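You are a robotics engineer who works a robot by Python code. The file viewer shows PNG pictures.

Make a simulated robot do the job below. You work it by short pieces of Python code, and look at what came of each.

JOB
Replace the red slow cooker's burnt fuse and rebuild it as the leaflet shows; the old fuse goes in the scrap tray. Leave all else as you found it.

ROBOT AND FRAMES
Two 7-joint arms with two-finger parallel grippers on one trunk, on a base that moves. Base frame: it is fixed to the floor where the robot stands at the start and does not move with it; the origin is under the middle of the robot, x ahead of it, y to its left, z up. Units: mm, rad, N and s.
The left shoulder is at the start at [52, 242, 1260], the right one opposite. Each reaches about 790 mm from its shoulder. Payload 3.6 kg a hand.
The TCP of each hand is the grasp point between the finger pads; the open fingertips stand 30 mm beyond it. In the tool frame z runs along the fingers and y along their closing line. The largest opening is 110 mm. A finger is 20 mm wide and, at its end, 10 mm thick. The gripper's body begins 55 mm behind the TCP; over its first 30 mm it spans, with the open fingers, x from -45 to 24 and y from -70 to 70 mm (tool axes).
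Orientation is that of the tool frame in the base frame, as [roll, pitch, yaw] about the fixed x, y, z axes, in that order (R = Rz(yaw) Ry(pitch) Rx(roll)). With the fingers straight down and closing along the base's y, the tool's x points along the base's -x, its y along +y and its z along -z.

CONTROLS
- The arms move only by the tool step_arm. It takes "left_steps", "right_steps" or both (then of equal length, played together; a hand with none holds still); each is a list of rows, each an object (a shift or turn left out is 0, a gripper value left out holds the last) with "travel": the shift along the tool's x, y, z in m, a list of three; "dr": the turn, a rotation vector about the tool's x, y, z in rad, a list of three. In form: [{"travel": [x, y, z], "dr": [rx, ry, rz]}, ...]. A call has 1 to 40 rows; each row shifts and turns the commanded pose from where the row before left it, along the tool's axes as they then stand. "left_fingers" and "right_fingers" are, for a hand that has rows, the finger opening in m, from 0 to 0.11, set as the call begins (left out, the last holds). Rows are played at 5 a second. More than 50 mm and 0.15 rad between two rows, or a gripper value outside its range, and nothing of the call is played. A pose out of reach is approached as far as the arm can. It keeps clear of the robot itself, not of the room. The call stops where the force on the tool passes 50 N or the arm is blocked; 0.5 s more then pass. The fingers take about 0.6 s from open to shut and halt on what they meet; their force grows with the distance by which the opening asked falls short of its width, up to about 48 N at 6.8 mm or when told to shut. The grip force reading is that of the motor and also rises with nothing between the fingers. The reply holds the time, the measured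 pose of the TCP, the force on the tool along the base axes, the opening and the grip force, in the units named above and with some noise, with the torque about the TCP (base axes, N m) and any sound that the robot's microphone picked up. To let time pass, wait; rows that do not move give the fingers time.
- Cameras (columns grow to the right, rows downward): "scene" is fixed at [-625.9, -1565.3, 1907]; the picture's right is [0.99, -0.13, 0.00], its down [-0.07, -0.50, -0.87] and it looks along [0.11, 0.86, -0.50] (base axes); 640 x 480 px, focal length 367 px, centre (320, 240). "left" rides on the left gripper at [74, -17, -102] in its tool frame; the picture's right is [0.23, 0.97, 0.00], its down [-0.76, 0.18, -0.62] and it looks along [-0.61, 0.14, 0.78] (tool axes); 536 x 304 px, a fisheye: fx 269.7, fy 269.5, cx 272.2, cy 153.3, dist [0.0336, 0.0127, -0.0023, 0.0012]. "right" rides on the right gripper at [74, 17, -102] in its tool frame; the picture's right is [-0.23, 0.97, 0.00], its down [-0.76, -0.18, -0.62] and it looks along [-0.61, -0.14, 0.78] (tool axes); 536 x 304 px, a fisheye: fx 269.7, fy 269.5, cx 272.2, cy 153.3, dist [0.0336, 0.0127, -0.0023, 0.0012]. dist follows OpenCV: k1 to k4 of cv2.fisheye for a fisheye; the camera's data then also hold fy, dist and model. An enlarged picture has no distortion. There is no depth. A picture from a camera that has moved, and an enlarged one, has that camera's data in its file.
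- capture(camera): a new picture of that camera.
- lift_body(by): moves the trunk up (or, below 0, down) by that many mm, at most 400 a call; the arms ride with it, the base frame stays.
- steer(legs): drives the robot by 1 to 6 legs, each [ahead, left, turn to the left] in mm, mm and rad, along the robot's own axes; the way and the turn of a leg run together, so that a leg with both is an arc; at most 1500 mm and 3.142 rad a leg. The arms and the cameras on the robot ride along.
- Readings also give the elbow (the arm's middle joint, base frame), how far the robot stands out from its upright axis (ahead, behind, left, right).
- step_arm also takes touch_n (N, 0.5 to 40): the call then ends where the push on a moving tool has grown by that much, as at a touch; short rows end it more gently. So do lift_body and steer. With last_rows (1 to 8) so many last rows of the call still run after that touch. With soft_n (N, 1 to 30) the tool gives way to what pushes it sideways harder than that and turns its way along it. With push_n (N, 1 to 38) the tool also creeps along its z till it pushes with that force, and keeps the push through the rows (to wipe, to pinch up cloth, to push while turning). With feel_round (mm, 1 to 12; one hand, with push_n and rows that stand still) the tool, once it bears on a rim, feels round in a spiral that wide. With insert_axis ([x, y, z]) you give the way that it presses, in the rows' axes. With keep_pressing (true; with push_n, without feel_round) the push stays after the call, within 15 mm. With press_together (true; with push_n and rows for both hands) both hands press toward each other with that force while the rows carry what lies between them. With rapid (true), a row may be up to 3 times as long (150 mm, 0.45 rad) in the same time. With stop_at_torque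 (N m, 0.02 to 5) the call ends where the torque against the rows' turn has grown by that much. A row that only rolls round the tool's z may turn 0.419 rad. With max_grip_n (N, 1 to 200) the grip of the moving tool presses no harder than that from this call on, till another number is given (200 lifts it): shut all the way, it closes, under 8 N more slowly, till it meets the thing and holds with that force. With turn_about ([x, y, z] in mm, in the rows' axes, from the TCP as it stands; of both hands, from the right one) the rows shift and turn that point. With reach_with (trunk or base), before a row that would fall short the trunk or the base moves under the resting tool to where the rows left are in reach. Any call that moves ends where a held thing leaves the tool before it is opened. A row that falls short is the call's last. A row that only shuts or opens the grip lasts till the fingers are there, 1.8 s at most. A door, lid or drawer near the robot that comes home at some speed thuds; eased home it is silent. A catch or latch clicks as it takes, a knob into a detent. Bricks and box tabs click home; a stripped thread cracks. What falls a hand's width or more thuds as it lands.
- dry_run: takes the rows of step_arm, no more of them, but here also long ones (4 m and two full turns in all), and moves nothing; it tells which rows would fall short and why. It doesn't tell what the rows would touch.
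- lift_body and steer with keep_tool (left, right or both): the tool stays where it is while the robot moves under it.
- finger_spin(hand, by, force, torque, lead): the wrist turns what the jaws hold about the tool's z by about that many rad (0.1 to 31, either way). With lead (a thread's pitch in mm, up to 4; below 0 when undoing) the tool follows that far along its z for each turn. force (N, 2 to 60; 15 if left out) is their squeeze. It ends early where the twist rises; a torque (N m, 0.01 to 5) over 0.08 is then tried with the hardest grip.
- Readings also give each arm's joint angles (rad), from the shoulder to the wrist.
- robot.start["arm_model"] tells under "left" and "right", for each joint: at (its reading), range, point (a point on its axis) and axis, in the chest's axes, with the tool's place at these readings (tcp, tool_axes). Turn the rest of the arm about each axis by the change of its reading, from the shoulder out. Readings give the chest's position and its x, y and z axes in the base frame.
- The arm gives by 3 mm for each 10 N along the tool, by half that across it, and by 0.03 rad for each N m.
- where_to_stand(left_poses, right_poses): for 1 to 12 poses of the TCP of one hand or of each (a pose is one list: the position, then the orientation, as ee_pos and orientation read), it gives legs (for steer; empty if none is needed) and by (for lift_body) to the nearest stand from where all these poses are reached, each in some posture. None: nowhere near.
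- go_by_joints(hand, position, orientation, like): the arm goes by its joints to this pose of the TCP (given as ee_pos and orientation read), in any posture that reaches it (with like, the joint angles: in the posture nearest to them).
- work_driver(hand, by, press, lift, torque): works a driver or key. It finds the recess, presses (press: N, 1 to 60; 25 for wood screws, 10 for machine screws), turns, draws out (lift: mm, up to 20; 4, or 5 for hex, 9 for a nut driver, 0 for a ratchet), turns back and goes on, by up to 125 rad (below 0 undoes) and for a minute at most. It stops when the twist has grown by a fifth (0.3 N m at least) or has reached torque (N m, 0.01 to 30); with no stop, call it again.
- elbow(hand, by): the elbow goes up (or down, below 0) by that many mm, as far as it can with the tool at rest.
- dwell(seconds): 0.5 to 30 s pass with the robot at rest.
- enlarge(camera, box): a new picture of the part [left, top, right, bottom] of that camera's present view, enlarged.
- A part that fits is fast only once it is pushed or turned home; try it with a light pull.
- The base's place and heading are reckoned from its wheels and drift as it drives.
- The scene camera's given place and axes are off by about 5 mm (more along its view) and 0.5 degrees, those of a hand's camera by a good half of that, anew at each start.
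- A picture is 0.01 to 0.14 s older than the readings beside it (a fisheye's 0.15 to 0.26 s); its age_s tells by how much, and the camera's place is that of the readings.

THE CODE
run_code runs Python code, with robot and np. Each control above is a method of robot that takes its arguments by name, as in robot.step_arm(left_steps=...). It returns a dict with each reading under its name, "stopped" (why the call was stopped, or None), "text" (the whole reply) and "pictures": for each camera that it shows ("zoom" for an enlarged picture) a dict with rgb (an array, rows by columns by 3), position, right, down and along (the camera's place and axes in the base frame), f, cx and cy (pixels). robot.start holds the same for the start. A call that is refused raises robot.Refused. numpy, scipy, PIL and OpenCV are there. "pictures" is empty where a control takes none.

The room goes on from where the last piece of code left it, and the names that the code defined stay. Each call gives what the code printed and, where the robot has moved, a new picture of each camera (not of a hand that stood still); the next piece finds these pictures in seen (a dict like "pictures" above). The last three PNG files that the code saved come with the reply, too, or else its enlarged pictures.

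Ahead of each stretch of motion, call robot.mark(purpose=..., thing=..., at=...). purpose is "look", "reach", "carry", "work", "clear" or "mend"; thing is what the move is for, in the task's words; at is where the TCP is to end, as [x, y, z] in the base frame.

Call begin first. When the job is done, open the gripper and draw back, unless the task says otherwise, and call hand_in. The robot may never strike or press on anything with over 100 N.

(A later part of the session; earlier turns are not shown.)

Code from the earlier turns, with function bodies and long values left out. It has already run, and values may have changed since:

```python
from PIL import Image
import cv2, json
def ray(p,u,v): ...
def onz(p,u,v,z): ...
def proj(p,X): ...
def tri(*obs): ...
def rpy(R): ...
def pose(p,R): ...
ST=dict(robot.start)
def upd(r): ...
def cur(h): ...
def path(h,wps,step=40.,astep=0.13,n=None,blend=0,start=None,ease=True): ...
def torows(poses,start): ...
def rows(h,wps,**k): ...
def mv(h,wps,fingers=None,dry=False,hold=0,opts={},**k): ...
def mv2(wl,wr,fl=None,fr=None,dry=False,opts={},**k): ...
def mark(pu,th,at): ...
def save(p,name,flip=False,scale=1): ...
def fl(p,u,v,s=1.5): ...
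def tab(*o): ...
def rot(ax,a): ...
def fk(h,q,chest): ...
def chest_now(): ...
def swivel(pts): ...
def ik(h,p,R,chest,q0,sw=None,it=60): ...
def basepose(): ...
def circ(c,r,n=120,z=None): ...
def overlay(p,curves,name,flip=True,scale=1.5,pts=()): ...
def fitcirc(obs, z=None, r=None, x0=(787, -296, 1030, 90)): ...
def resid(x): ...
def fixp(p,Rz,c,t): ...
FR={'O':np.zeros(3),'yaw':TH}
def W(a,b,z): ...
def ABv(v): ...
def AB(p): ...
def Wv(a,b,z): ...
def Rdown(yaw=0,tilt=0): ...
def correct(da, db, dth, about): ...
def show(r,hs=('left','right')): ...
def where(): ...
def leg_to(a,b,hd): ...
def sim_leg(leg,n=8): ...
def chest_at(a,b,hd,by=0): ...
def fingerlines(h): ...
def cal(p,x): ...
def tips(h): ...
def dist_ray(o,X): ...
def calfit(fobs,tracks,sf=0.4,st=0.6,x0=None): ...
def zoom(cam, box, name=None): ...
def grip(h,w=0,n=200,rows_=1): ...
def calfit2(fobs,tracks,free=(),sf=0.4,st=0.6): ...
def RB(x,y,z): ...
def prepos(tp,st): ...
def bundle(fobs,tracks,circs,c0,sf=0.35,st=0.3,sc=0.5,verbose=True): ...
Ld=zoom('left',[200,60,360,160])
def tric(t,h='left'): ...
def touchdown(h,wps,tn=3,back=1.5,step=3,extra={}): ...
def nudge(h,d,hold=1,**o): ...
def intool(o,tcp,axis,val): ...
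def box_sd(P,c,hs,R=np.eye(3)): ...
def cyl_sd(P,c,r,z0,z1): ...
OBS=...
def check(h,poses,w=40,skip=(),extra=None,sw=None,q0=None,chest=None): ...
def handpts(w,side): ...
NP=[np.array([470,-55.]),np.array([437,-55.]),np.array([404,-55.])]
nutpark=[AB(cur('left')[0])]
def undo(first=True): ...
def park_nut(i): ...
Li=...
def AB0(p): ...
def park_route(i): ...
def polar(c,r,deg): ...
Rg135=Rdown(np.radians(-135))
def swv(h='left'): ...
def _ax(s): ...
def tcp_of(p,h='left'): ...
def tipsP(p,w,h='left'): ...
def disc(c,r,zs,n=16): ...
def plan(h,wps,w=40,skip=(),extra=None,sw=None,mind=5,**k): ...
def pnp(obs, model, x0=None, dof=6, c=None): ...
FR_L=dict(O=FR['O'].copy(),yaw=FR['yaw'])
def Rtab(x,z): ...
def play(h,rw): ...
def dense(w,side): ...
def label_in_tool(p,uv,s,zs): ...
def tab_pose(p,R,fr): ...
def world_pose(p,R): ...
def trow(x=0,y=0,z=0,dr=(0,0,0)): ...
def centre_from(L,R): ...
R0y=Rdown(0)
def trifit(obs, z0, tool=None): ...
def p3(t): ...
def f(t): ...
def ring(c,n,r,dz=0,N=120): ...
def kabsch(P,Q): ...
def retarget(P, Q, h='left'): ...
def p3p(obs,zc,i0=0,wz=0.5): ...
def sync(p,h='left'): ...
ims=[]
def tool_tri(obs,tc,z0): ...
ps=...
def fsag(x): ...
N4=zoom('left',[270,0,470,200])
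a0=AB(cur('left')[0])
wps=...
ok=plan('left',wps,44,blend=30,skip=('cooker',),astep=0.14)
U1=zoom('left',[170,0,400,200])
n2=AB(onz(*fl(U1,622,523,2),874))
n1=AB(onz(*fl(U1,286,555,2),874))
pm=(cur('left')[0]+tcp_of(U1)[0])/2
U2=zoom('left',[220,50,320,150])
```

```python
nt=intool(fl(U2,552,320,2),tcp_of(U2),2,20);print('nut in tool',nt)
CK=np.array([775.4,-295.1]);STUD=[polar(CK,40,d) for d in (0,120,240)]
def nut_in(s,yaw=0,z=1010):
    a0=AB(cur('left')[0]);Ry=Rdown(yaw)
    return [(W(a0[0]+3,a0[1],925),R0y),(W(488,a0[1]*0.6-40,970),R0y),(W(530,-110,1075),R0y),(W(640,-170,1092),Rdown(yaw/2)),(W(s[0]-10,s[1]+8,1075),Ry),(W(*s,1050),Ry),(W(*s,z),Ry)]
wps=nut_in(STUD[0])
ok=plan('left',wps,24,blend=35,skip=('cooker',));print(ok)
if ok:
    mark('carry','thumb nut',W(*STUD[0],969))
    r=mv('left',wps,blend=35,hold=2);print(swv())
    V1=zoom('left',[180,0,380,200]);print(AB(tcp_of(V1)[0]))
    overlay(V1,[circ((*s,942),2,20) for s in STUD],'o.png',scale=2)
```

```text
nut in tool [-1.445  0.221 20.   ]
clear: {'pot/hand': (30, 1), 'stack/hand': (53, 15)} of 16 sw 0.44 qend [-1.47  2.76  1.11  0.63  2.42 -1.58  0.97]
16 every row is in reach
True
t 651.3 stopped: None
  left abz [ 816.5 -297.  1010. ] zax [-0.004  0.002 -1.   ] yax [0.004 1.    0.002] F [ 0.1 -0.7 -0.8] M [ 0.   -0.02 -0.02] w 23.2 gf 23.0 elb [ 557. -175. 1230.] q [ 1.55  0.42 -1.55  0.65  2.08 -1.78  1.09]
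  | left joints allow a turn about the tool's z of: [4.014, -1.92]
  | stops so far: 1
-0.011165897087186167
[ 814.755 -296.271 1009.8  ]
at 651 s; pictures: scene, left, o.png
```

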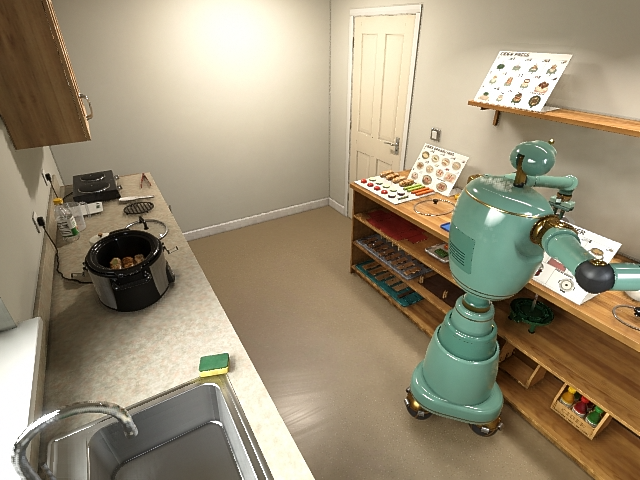

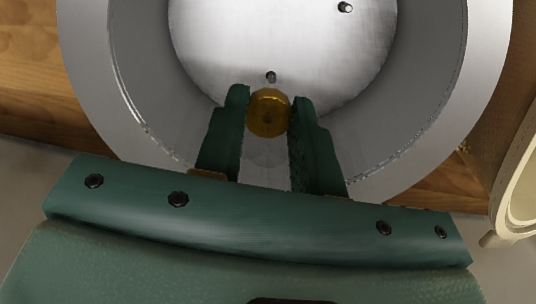

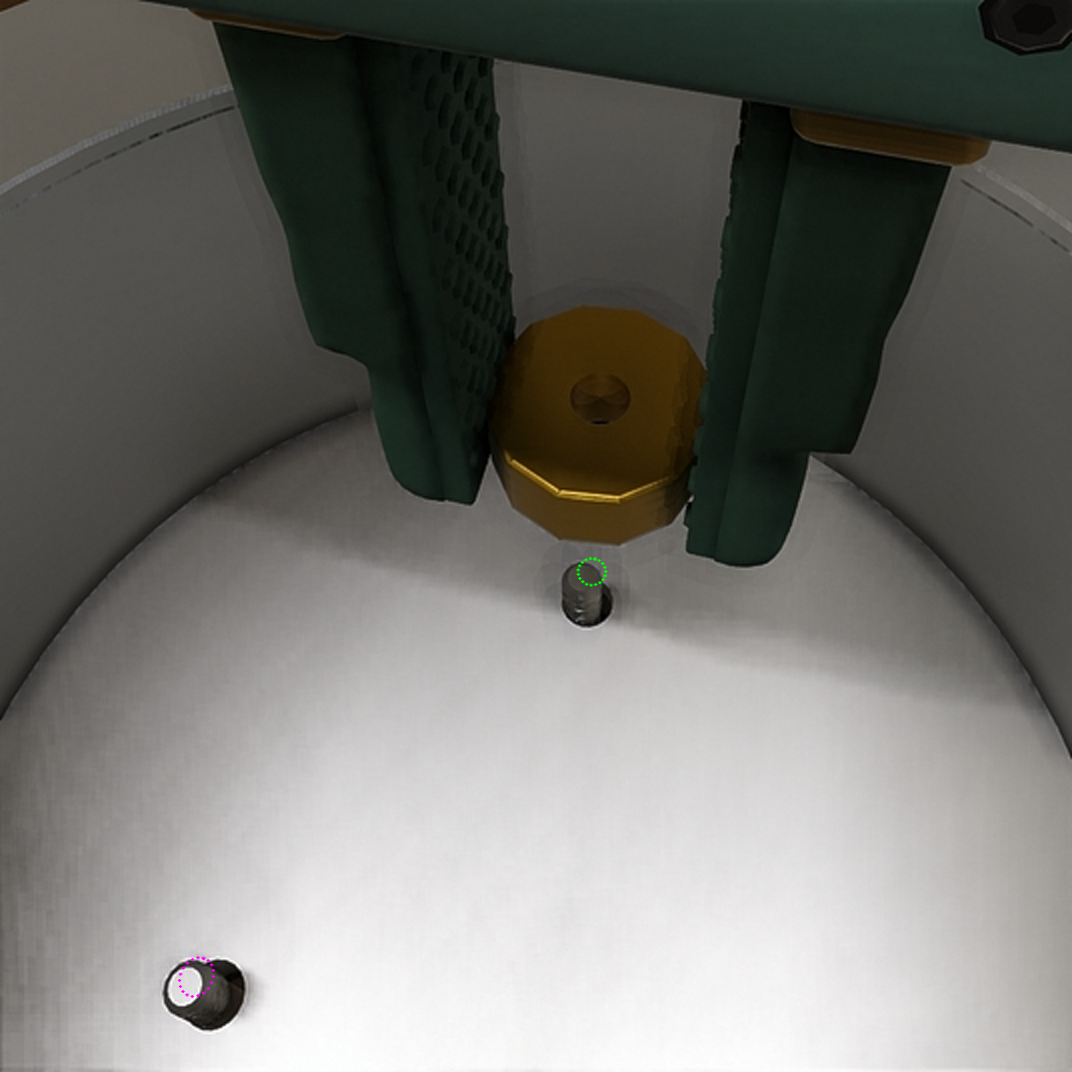

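```python
def nut_target(V,uv_stud,uv_nut,zn=20,zt=942):
    tc=tcp_of(V);s=onz(*fl(V,*uv_stud,2),zt);n=intool(fl(V,*uv_nut,2),tc,2,zn);print('stud',AB(s).round(1),'nut in tool',n.round(1),'tcp',AB(tc[0]).round(1))
    return s,n,tc
s,n,tc=nut_target(V1,(583,575),(600,398))
sync(V1)
off=R0y@np.array([n[0]*0.7,n[1],0]);g=AB(s-off);print(g)
r=touchdown('left',[(W(g[0],g[1],995),R0y),(W(g[0],g[1],963),R0y)],tn=3,back=0,step=4)
V2=zoom('left',[180,0,380,200]);print(AB(tcp_of(V2)[0]));save(V2,'z.png',True,2)
```

```text
stud [ 814.6 -294.   942. ] nut in tool [-1.4  0.2 20. ] tcp [ 814.8 -296.3 1009.8]
[ 813.688 -294.122  942.   ]
t 654.2 stopped: stopped in row 12 (left hand): the force on the tool changed by as much as was asked; the commanded pose now lies on the row's line, as far along as the tool got
  left abz [ 814.6 -294.5  971.2] zax [ 0.006 -0.002 -1.   ] yax [ 0.003  1.    -0.002] F [ 2.  -0.5 -1. ] M [-0.03 -0.04  0.02] w 23.2 gf 22.8 elb [ 552. -178. 1209.] q [ 1.48  0.41 -1.54  0.62  2.01 -1.69  1.03]
  | left joints allow a turn about the tool's z of: [4.014, -1.92]
  | stops so far: 1
  | stopped in row 12 (left hand): the force on the tool changed by as much as was asked; the commanded pose now lies on the row's line, as far along as the tool got
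[ 813.568 -294.534  969.827]
at 654 s; pictures: scene, left, z.png
```

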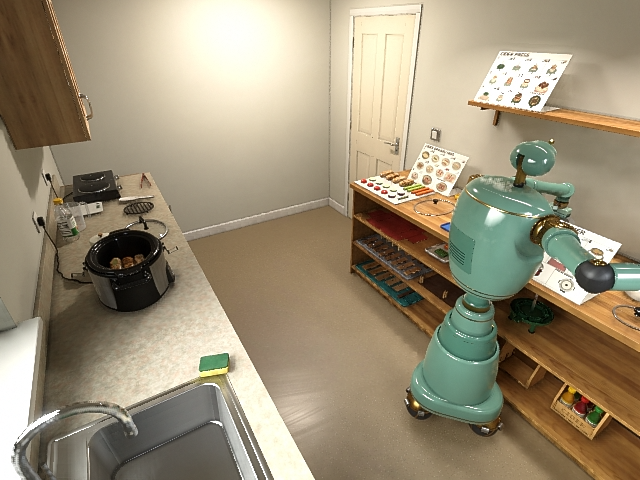

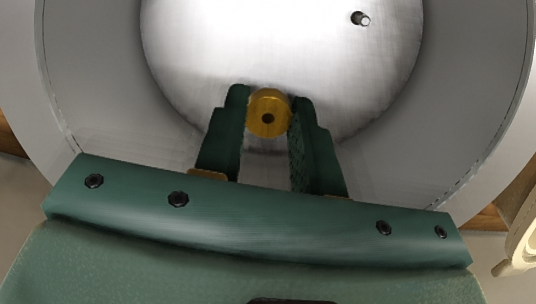

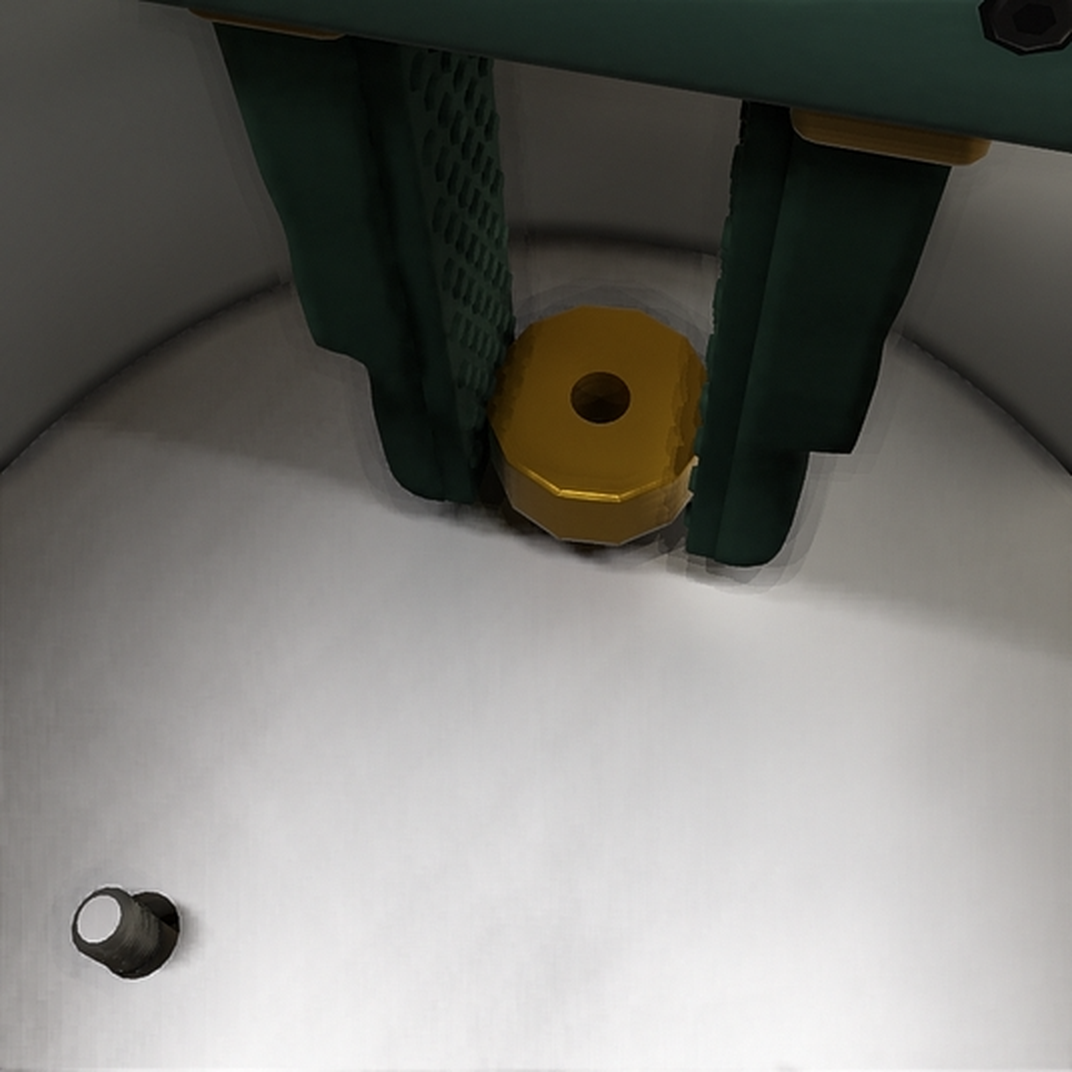

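```python
mark('work','thumb nut',W(814.6,-294.2,965))
r=upd(robot.elbow(hand='left',by=35));show(r,('left',));print(swv())
r=upd(robot.finger_spin(hand='left',by=5.2,force=18,lead=1.0));show(r,('left',));print(swv())
V3=zoom('left',[180,0,380,200]);print(AB(tcp_of(V3)[0]));save(V3,'z.png',True,1.5)
```

```text
t 655.3 stopped: None
  left abz [ 814.6 -294.4  971.2] zax [ 0.007 -0.001 -1.   ] yax [ 0.001  1.    -0.001] F [ 2.6  0.1 -0.1] M [ 0.04 -0.07  0.05] w 23.2 gf 23.0 elb [ 556. -188. 1238.] q [ 1.62  0.37 -2.08  0.61  2.43 -1.48  0.92]
  | stops so far: 1
0.49883484152438246
t 672.1 stopped: None
  left abz [ 815.5 -294.7  971. ] zax [-0.003  0.    -1.   ] yax [ 0.882 -0.471 -0.003] F [ 0.8 -0.4 -0.2] M [-0.04  0.05  0.  ] w 37.7 gf 0.0 elb [ 548. -189. 1190.] q [ 1.37  0.36 -1.14  0.56  1.74 -1.83 -1.02]
  | stops so far: 1
  | fingers rolled: 5.201
  | strokes: 3
-0.38284004184522025
[ 816.369 -295.752  970.329]
at 672 s; pictures: scene, left, z.png
```

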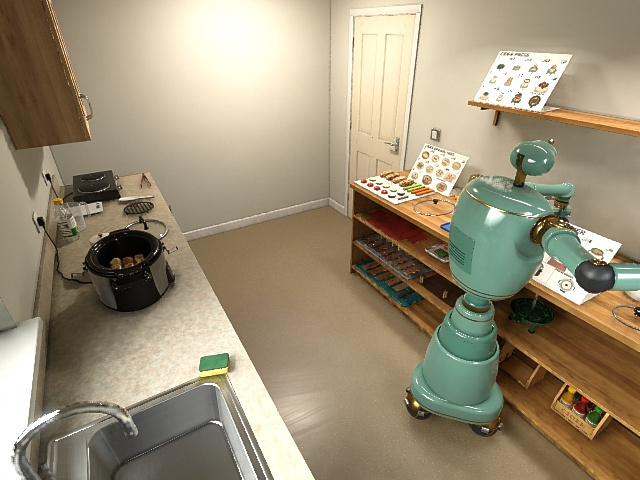

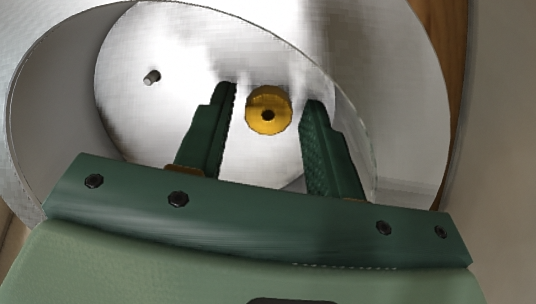

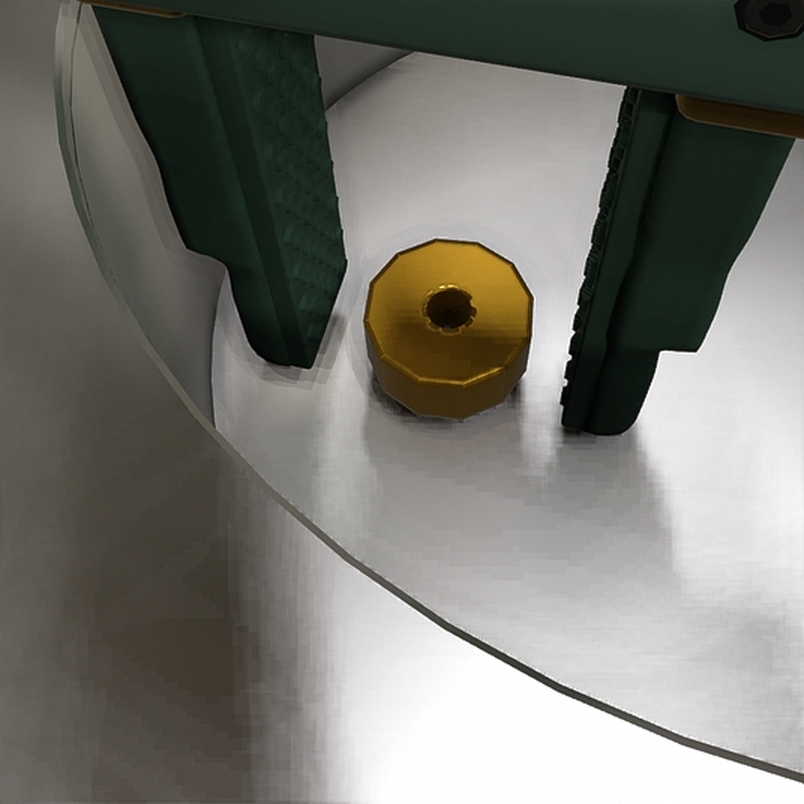

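```python
pc,Rc=cur('left');q=np.array(ST['left_joint angles'])
for sw in(0.5,0,-0.4,-0.7,-1.0,-1.3,-1.6):
    q,e,pts=ik('left',pc,Rc,chest_now(),q,sw,it=60);Rt=rot([0,0,1],-FR['yaw']);A=(np.vstack([np.linspace(pts[1],pts[3],12),np.linspace(pts[3],pts[5],12)])-FR['O'])@Rt.T
    print(sw,AB(pts[3]).round(),q.round(2),'leaflet',round(OBS['leaflet'](A).min()-52))
print(AB(onz(*fl(V3,449,309,1.5),949.5)), intool(fl(V3,449,309,1.5),tcp_of(V3),2,20))
where()
```

```text
0.5 [ 555. -194. 1235.] [ 1.61  0.35 -2.08  0.56  2.45 -1.51 -1.16] leaflet 69
0 [ 552. -186. 1210.] [ 1.48  0.38 -1.55  0.56  2.04 -1.69 -1.06] leaflet 57
-0.4 [ 547. -190. 1189.] [ 1.37  0.36 -1.12  0.56  1.72 -1.84 -1.02] leaflet 44
-0.7 [ 543. -198. 1175.] [ 1.3   0.31 -0.81  0.56  1.48 -1.94 -1.01] leaflet 31
-1.0 [ 539. -209. 1165.] [ 1.25  0.25 -0.51  0.56  1.24 -2.02 -1.04] leaflet 18
-1.3 [ 535. -224. 1158.] [ 1.22  0.17 -0.21  0.56  0.97 -2.07 -1.09] leaflet 4
-1.6 [ 532. -240. 1156.] [ 1.22  0.1   0.08  0.56  0.68 -2.09 -1.16] leaflet -10
[ 816.336 -295.775  949.5  ] [ 0.452 -0.092 20.   ]
base [ 118.7 -392.9] hd -0.314 chest [ 151. -405. 1264.] pitch [0.0869, 0.008]
at 672 s; pictures: none, as the robot has not moved
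```

```python
r=upd(robot.finger_spin(hand='left',by=10.0,force=18,lead=1.0,torque=0.3));show(r,('left',));print(swv())
V4=zoom('left',[180,0,380,200]);print(AB(tcp_of(V4)[0]));save(V4,'z.png',True,1.5)
```

```text
t 709.6 stopped: None
  left abz [ 816.5 -294.6  970. ] zax [-0.002  0.006 -1.   ] yax [ 0.473 -0.881 -0.007] F [ 0.6 -0.1  0.2] M [ 0.01 -0.04  0.02] w 37.7 gf 0.0 elb [ 540. -209. 1164.] q [ 1.25  0.25 -0.51  0.56  1.23 -2.02 -1.62]
  | stops so far: 1
  | fingers rolled: 10.001
  | strokes: 5
-0.9995818357297802
[ 815.62  -296.568  970.176]
at 710 s; pictures: scene, left, z.png
```

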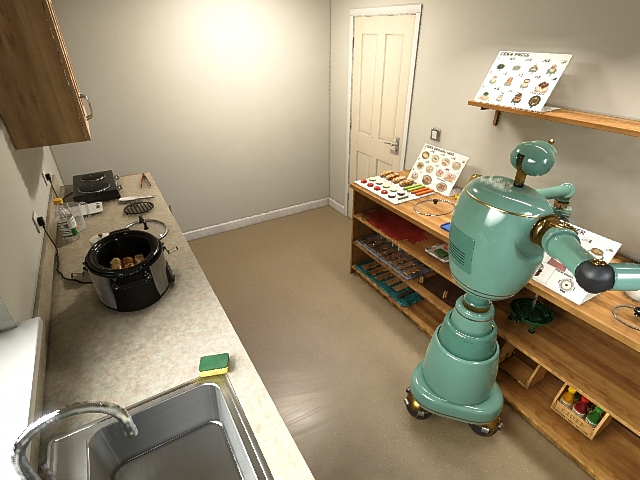

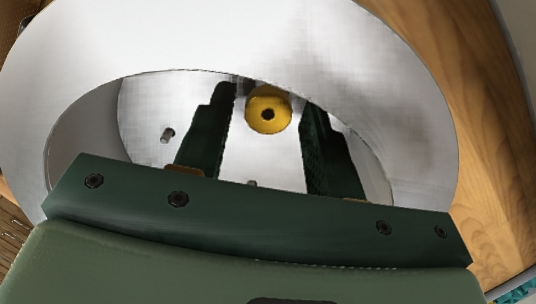

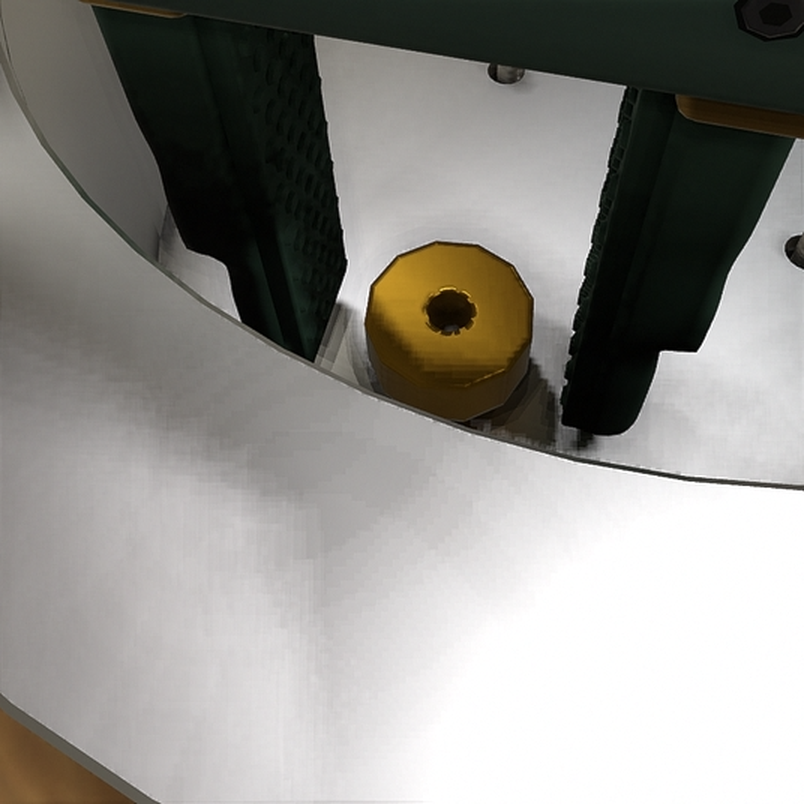

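```python
pc,Rc=cur('left')
check('left',[(pc,Rdown(y)) for y in(-2.6,-2.9,-3.14,-3.4)],38,('cooker',),None,0.3)
r=upd(robot.elbow(hand='left',by=90));show(r,('left',));print(swv())
```

```text
clear: {'stack/hand': (40, 0)} of 4 sw 0.3 qend [ 1.56  0.37 -1.87  0.55  2.28 -1.57 -2.46]
t 712.2 stopped: None
  left abz [ 816.1 -294.8  969.5] zax [-0.002  0.006 -1.   ] yax [ 0.473 -0.881 -0.007] F [-0.6  0.3 -0.4] M [ 0.06  0.01 -0.02] w 37.7 gf 0.0 elb [ 556. -205. 1252.] q [ 1.69  0.28 -2.48  0.56  2.79 -1.39 -1.85]
  | stops so far: 1
0.8850817853509512
at 712 s; pictures: scene
```

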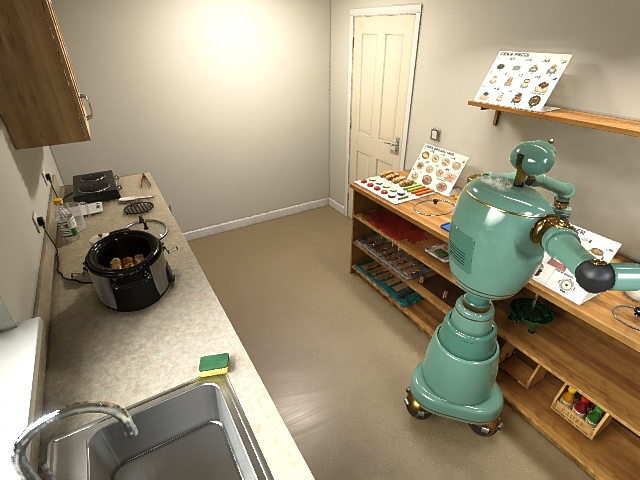

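```python
r=upd(robot.finger_spin(hand='left',by=14.5,force=18,lead=1.0,torque=0.3));show(r,('left',));print(swv())
V5=zoom('left',[180,0,380,200]);print(AB(tcp_of(V5)[0]));save(V5,'z.png',True,1.5)
```

```text
t 782.4 stopped: None
  left abz [ 816.  -293.9  968. ] zax [-0.01   0.018 -1.   ] yax [ 0.992  0.124 -0.008] F [-0.1  0.   0. ] M [ 0.02 -0.01  0.  ] w 37.3 gf 0.0 elb [ 539. -222. 1168.] q [ 1.25  0.2  -0.4   0.51  1.11 -2.02 -0.46]
  | stops so far: 1
  | fingers rolled: 14.504
  | strokes: 7
-1.1131367427939138
[ 814.99  -295.806  967.277]
at 782 s; pictures: scene, left, z.png
```

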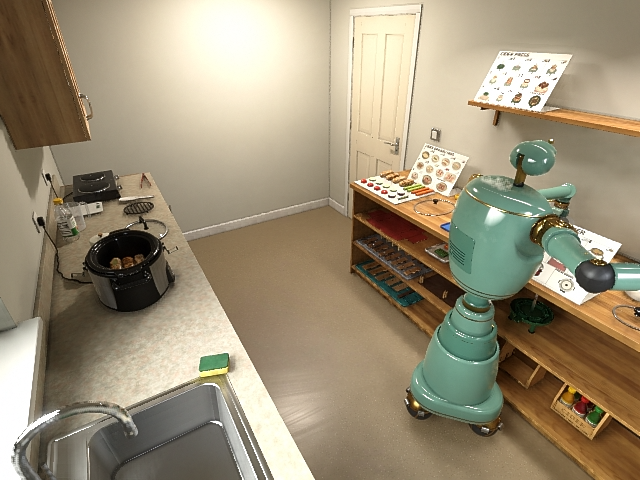

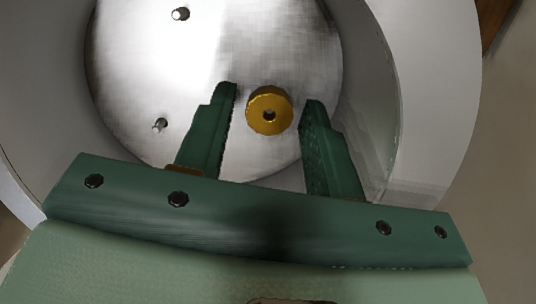

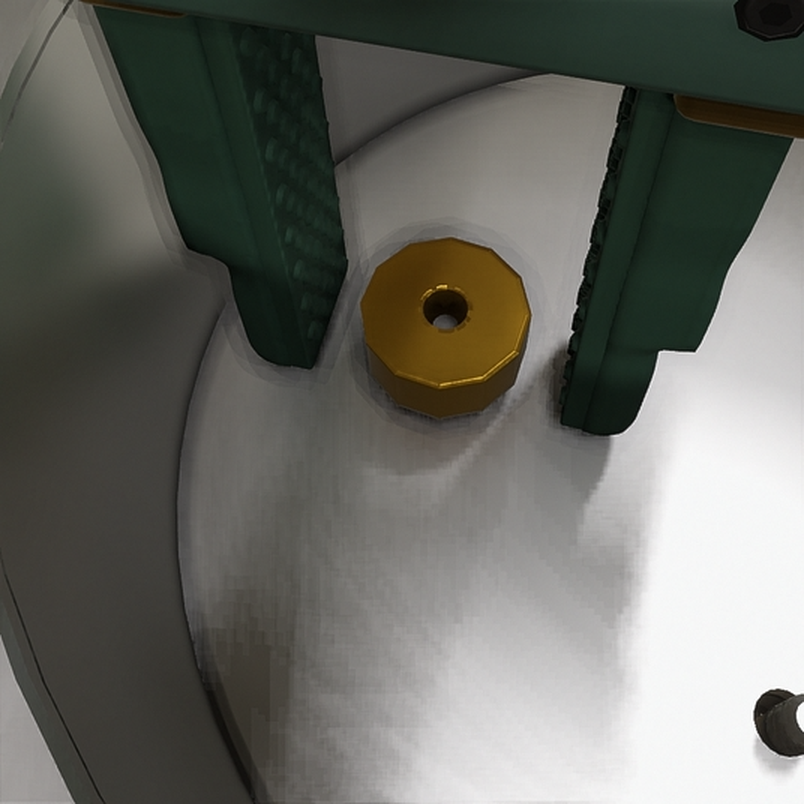

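```python
V5z=zoom('left',[240,85,300,145]);save(V5z,'z.png',True,1.5)
sc=zoom('scene',[500,180,640,320]);save(sc,'s.png',False,1.5)
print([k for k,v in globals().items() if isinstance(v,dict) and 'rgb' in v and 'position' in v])
```

```text
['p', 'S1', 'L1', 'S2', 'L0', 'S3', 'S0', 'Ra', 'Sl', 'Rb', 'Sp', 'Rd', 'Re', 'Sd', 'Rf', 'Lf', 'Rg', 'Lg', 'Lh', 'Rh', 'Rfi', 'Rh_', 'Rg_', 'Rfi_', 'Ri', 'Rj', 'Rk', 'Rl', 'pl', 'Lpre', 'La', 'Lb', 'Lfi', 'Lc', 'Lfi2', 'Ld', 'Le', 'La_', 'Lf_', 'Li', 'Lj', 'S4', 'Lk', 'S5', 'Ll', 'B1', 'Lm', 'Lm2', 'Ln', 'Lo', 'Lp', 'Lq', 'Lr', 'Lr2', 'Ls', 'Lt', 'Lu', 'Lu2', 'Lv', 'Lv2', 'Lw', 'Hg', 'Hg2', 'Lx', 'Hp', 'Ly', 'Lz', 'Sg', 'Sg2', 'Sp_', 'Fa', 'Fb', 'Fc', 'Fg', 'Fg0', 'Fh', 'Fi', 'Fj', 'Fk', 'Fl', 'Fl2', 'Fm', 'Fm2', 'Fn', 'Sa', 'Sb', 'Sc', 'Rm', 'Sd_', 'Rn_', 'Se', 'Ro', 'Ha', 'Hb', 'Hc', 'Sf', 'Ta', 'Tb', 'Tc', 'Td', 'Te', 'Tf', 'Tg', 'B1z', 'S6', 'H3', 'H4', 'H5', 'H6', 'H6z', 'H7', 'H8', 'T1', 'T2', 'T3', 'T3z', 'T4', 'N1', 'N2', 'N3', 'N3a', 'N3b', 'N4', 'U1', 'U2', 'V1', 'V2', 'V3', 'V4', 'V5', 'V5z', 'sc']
at 782 s; pictures: z.png, s.png
```

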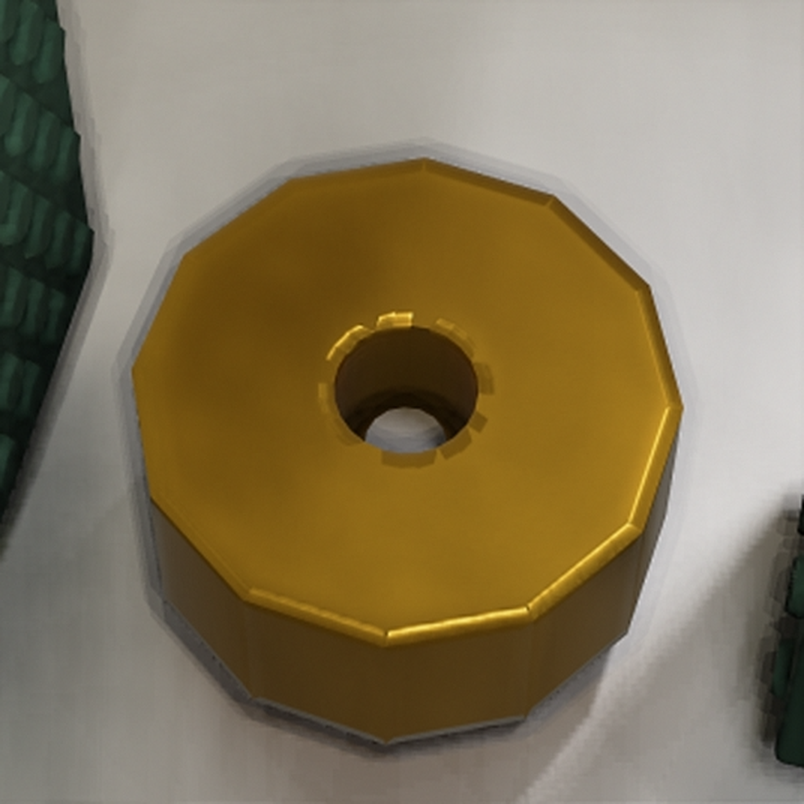

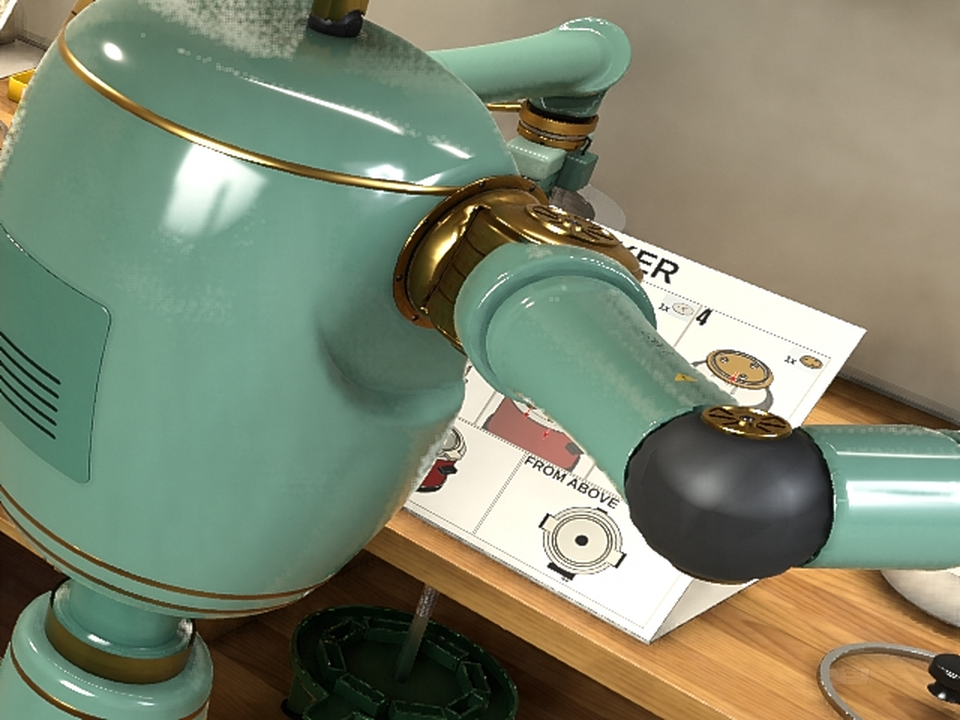

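```python
pn=robot.capture(camera='scene')['pictures']['scene']
A=np.hstack([cv2.resize(x['rgb'][215:315,560:640],None,fx=6,fy=6,interpolation=cv2.INTER_CUBIC) for x in(ps,pn)]);Image.fromarray(A).save('s.png')
ims=[]
for n in ['La','Lb','Lc','Ld','Le','Li','Lj','Lk','Ll','Lm','Lm2','Lp']:
    p=globals()[n];im=np.array(Image.fromarray(p['rgb']).rotate(180).resize((400,400)));cv2.putText(im,n,(5,25),0,0.9,(255,255,0),2);ims.append(im)
Image.fromarray(np.vstack([np.hstack(ims[i:i+4]) for i in(0,4,8)])).save('z.png')
```

```text
Traceback (most recent call last):
  File "code161", line 2, in <module>
    A=np.hstack([cv2.resize(x['rgb'][215:315,560:640],None,fx=6,fy=6,interpolation=cv2.INTER_CUBIC) for x in(ps,pn)]);Image.fromarray(A).save('s.png')
                            ~^^^^^^^
TypeError: list indices must be integers or slices, not str
at 782 s; pictures: none, as the robot has not moved
```

```python
ims=[]
for n in ['La','Lb','Lc','Ld','Le','Li','Lj','Lk','Ll','Lm','Lm2','Lp']:
    p=globals()[n];im=np.array(Image.fromarray(p['rgb']).rotate(180).resize((400,400)));cv2.putText(im,n,(5,25),0,0.9,(255,255,0),2);ims.append(im)
Image.fromarray(np.vstack([np.hstack(ims[i:i+4]) for i in(0,4,8)])).save('z.png')
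print(proj(pn,W(558,-700,1130)),'corner now',tab if 0 else (proj(pn,ray(sc,866/1.5,329/1.5)[0]+2000*ray(sc,866/1.5,329/1.5)[1])))
ims=[]
for n in ['S0','Sl','Sp','Sd','Sa','Sb','Sc','Sd_','Se','Sf']:
    p=globals()[n];print(n,p['rgb'].shape,round(p['f']),np.round(p['position']))
```

```text
[621.048 242.952] corner now [621.738 243.975]
S0 (480, 640, 3) 367 [ -626. -1565.  1907.]
Sl (480, 640, 3) 1676 [ -626. -1565.  1907.]
Sp (480, 640, 3) 2933 [ -626. -1565.  1907.]
Sd (480, 640, 3) 978 [ -626. -1565.  1907.]
Sa (536, 536, 3) 163 [ 565.  352. 1213.]
Sb (536, 536, 3) 163 [ 496.  503. 1213.]
Sc (536, 536, 3) 333 [563. 546. 980.]
Sd_ (536, 536, 3) 333 [569. 550. 954.]
Se (536, 536, 3) 163 [ 385.  431. 1225.]
Sf (536, 536, 3) 163 [ 596.  517. 1202.]
at 782 s; pictures: z.png
```

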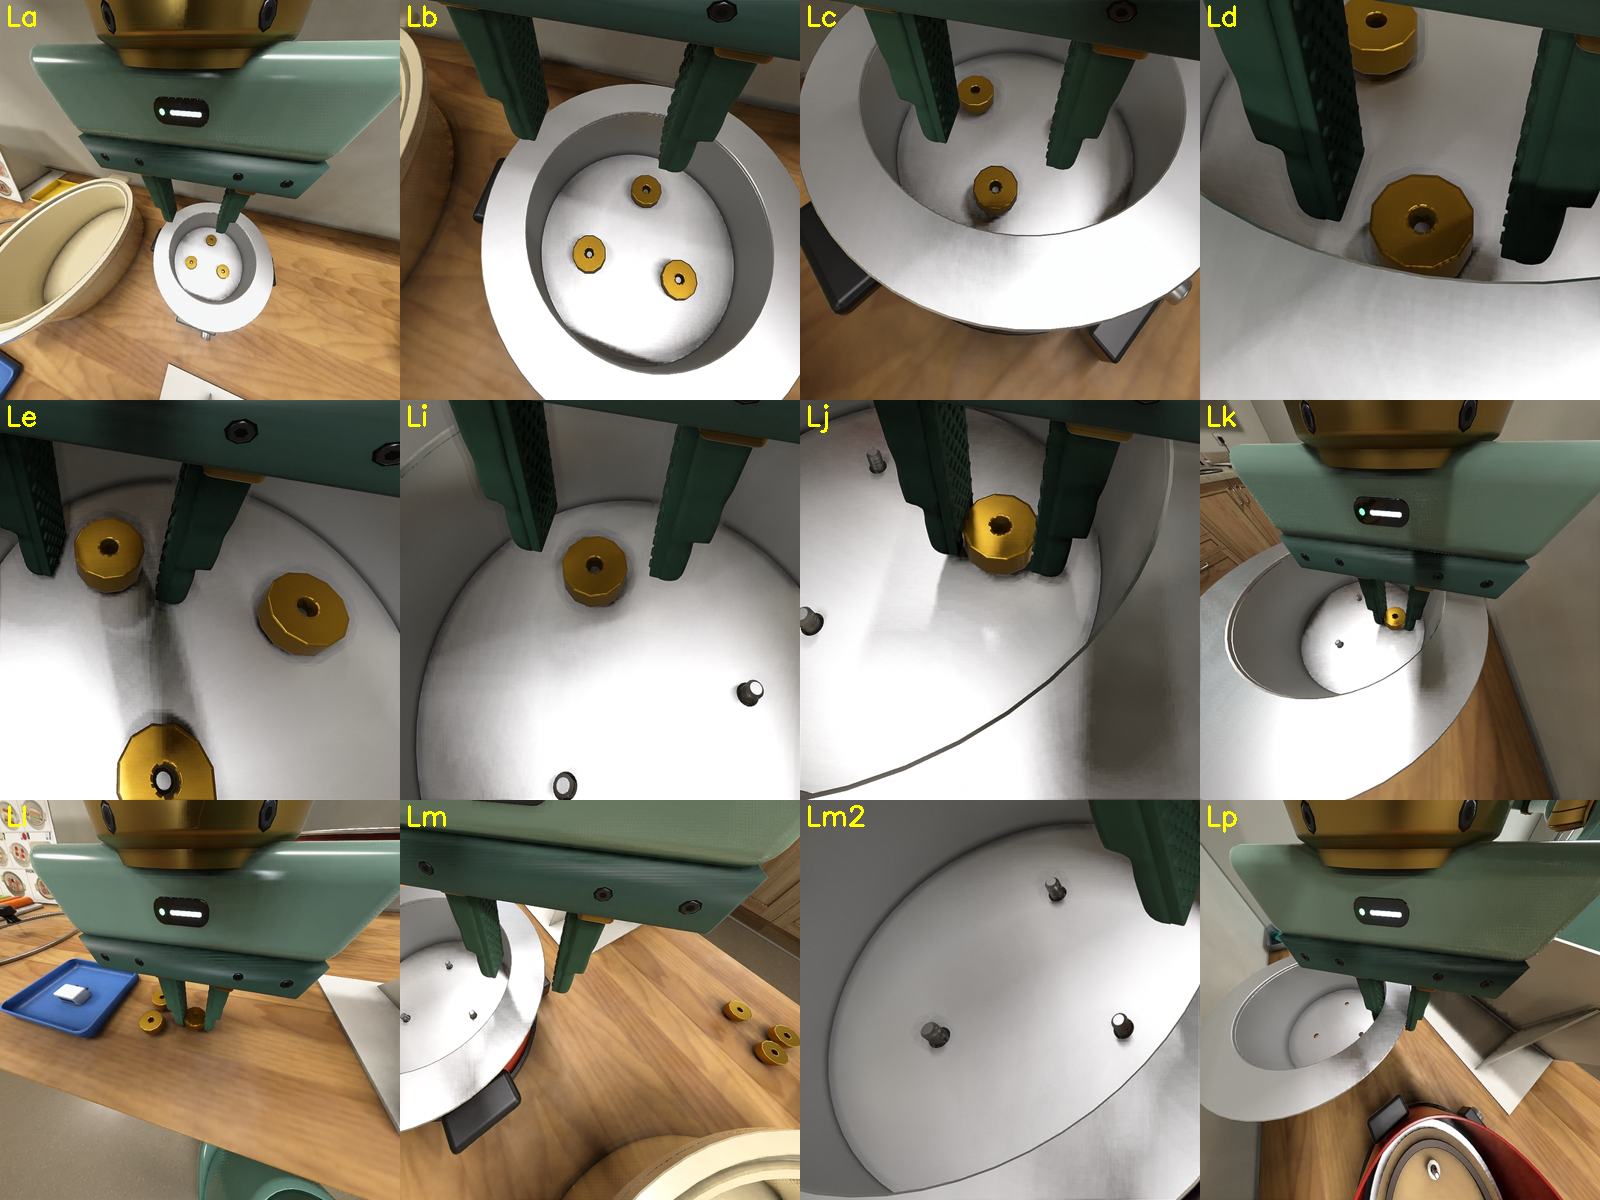

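```python
def crop(p,cx,cy,half,out=700):
    im=Image.fromarray(p['rgb']).rotate(180).crop((cx-half,cy-half,cx+half,cy+half)).resize((out,out),Image.LANCZOS);return np.array(im)
Image.fromarray(np.hstack([crop(Ld,297,300,90),crop(Li,261,228,56)])).save('z.png')
def depth(p,uv_top,uv_tip,s,ztop=20):
    tc=tcp_of(p);n=intool(fl(p,*uv_top,s),tc,2,ztop);O,d=ray(*fl(p,*uv_tip,s));O=tc[1].T@(O-tc[0]);d=tc[1].T@d
    t=((n[:2]-O[:2])@d[:2])/(d[:2]@d[:2]);return (O+d*t)[2]-ztop
print(depth(V5z,(406,389),(403,442),1.5))
for n in('Ld','Li'): print(n,tab_pose(*tcp_of(globals()[n]),FR_L)[0])
```

```text
5.015366124354543
Ld [ 753.087 -262.466  985.06 ]
Li [ 813.912 -296.052  997.755]
at 782 s; pictures: z.png
```

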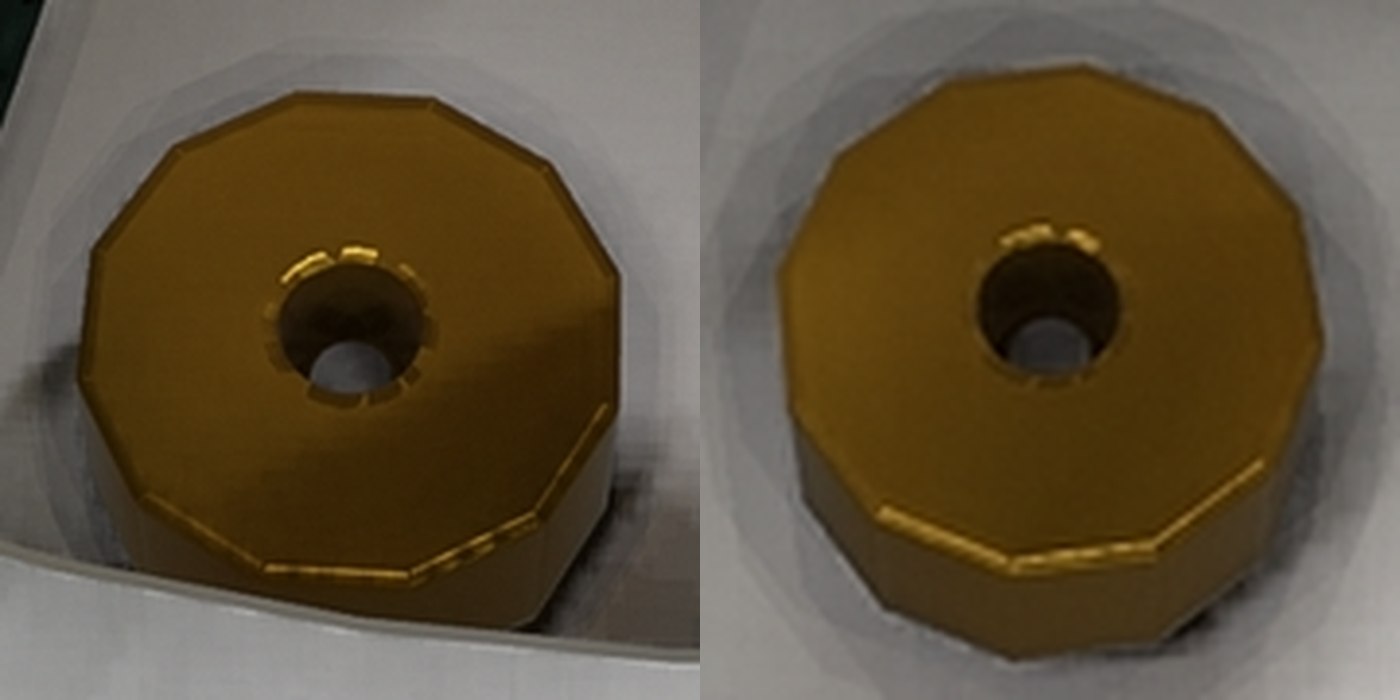

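```python
print(intool(fl(V5z,406,389,1.5),tcp_of(V5z),2,21))
r=upd(robot.elbow(hand='left',by=70));show(r,('left',));print(swv())
r=grip('left',0,200,rows_=2)
r=upd(robot.step_arm(left_steps=[trow(0,0,0.015,(0,0,0.1))]*18,stop_at_torque=0.3));show(r,('left',));print(swv())
V6=zoom('left',[240,85,300,145]);save(V6,'z.png',True,1.5)
```

```text
[-0.05  0.6  21.  ]
t 784.7 stopped: None
  left abz [ 816.4 -294.1  968.5] zax [-0.008  0.021 -1.   ] yax [ 0.992  0.126 -0.006] F [-0.4 -0.2 -0.1] M [ 0.04 -0.01  0.  ] w 37.3 gf 0.1 elb [ 556. -202. 1234.] q [ 1.6   0.32 -2.09  0.51  2.46 -1.53 -0.55]
  | stops so far: 1
0.5161897352678261
t 785.9 stopped: None
  left abz [ 816.3 -293.9  967.8] zax [-0.009  0.019 -1.   ] yax [ 0.992  0.127 -0.007] F [ 2.  -0.7  0.5] M [0.06 0.06 0.11] w 23.2 gf 47.7 elb [ 555. -198. 1232.] q [ 1.61  0.32 -2.09  0.52  2.46 -1.52 -0.54]
  | left joints allow a turn about the tool's z of: [2.443, -3.665]
  | stops so far: 1
t 786.7 stopped: stopped in row 2 (left hand): the torque grew by the amount asked; the commanded pose is now the measured one
  left abz [ 816.3 -293.9  967.8] zax [-0.006  0.015 -1.   ] yax [ 0.997  0.077 -0.005] F [ 2.9 -1.   0.2] M [-0.01  0.02 -0.33] w 23.1 gf 48.3 elb [ 555. -199. 1230.] q [ 1.6   0.33 -2.06  0.53  2.43 -1.53 -0.59]
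  | left joints allow a turn about the tool's z of: [2.443, -3.665]
  | stops so far: 1
  | stopped in row 2 (left hand): the torque grew by the amount asked; the commanded pose is now the measured one
0.4831687591674151
at 787 s; pictures: scene, left, z.png
```

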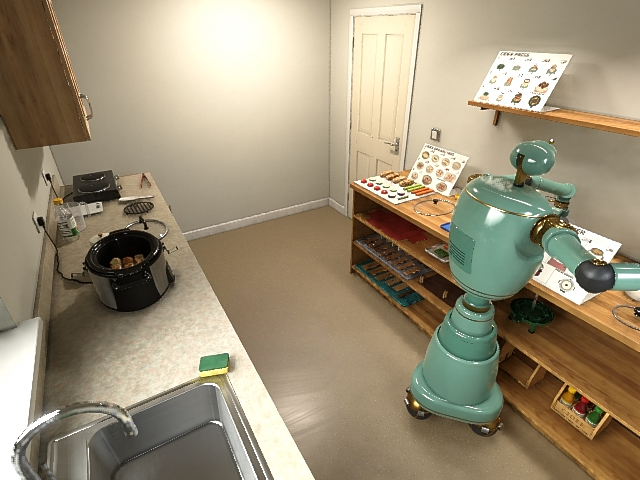

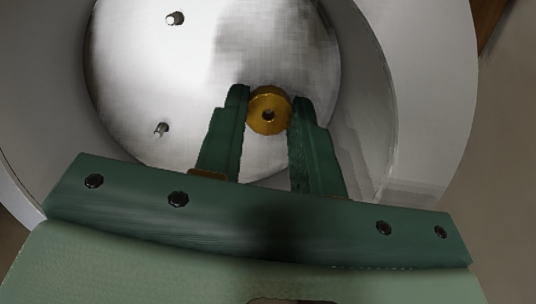

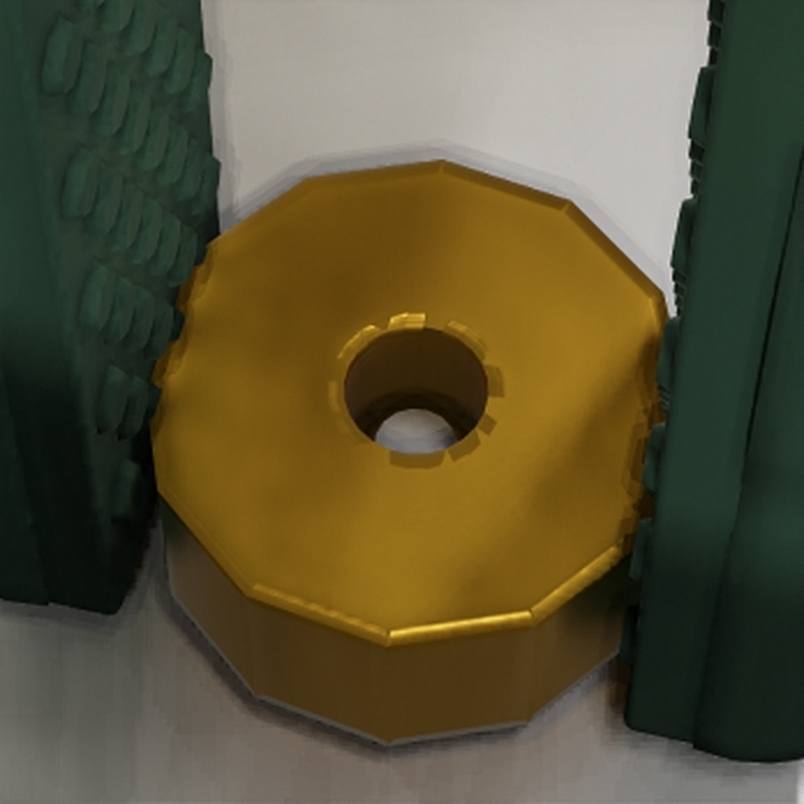

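```python
V6w=zoom('left',[120,0,320,200]);print(AB(tcp_of(V6w)[0]));overlay(V6w,[circ((*s,942),2,20) for s in STUD],'o.png',scale=1.5)
a0=AB(cur('left')[0]);n0=nutpark[0][:2]+[-1.2,0]
def nut_out(n):
    a0=AB(cur('left')[0]);R_=cur('left')[1];y=np.arctan2(-ABv(R_[:,1])[0],ABv(R_[:,1])[1])
    return [(W(a0[0],a0[1],1060),Rdown(y)),(W(635,-165,1095),Rdown(y*0.5)),(W(520,-95,1078),Rdown(y*0.1)),(W(482,-66,965),Rdown(0.0)),(W(*n,922),Rdown(0.0))]
wps=nut_out(n0)
ok=plan('left',wps,36,blend=30,skip=('cooker',),astep=0.14);print(ok)
```

```text
[ 815.404 -295.099  966.453]
clear: {'pot/hand': (21, 16), 'pot/arm': (45, 17), 'tray/hand': (26, 17)} of 18 sw 0.48 qend [ 4.15  1.38 -4.76  2.3   1.47 -1.16  1.29]
18 every row is in reach
True
at 787 s; pictures: scene, o.png
```

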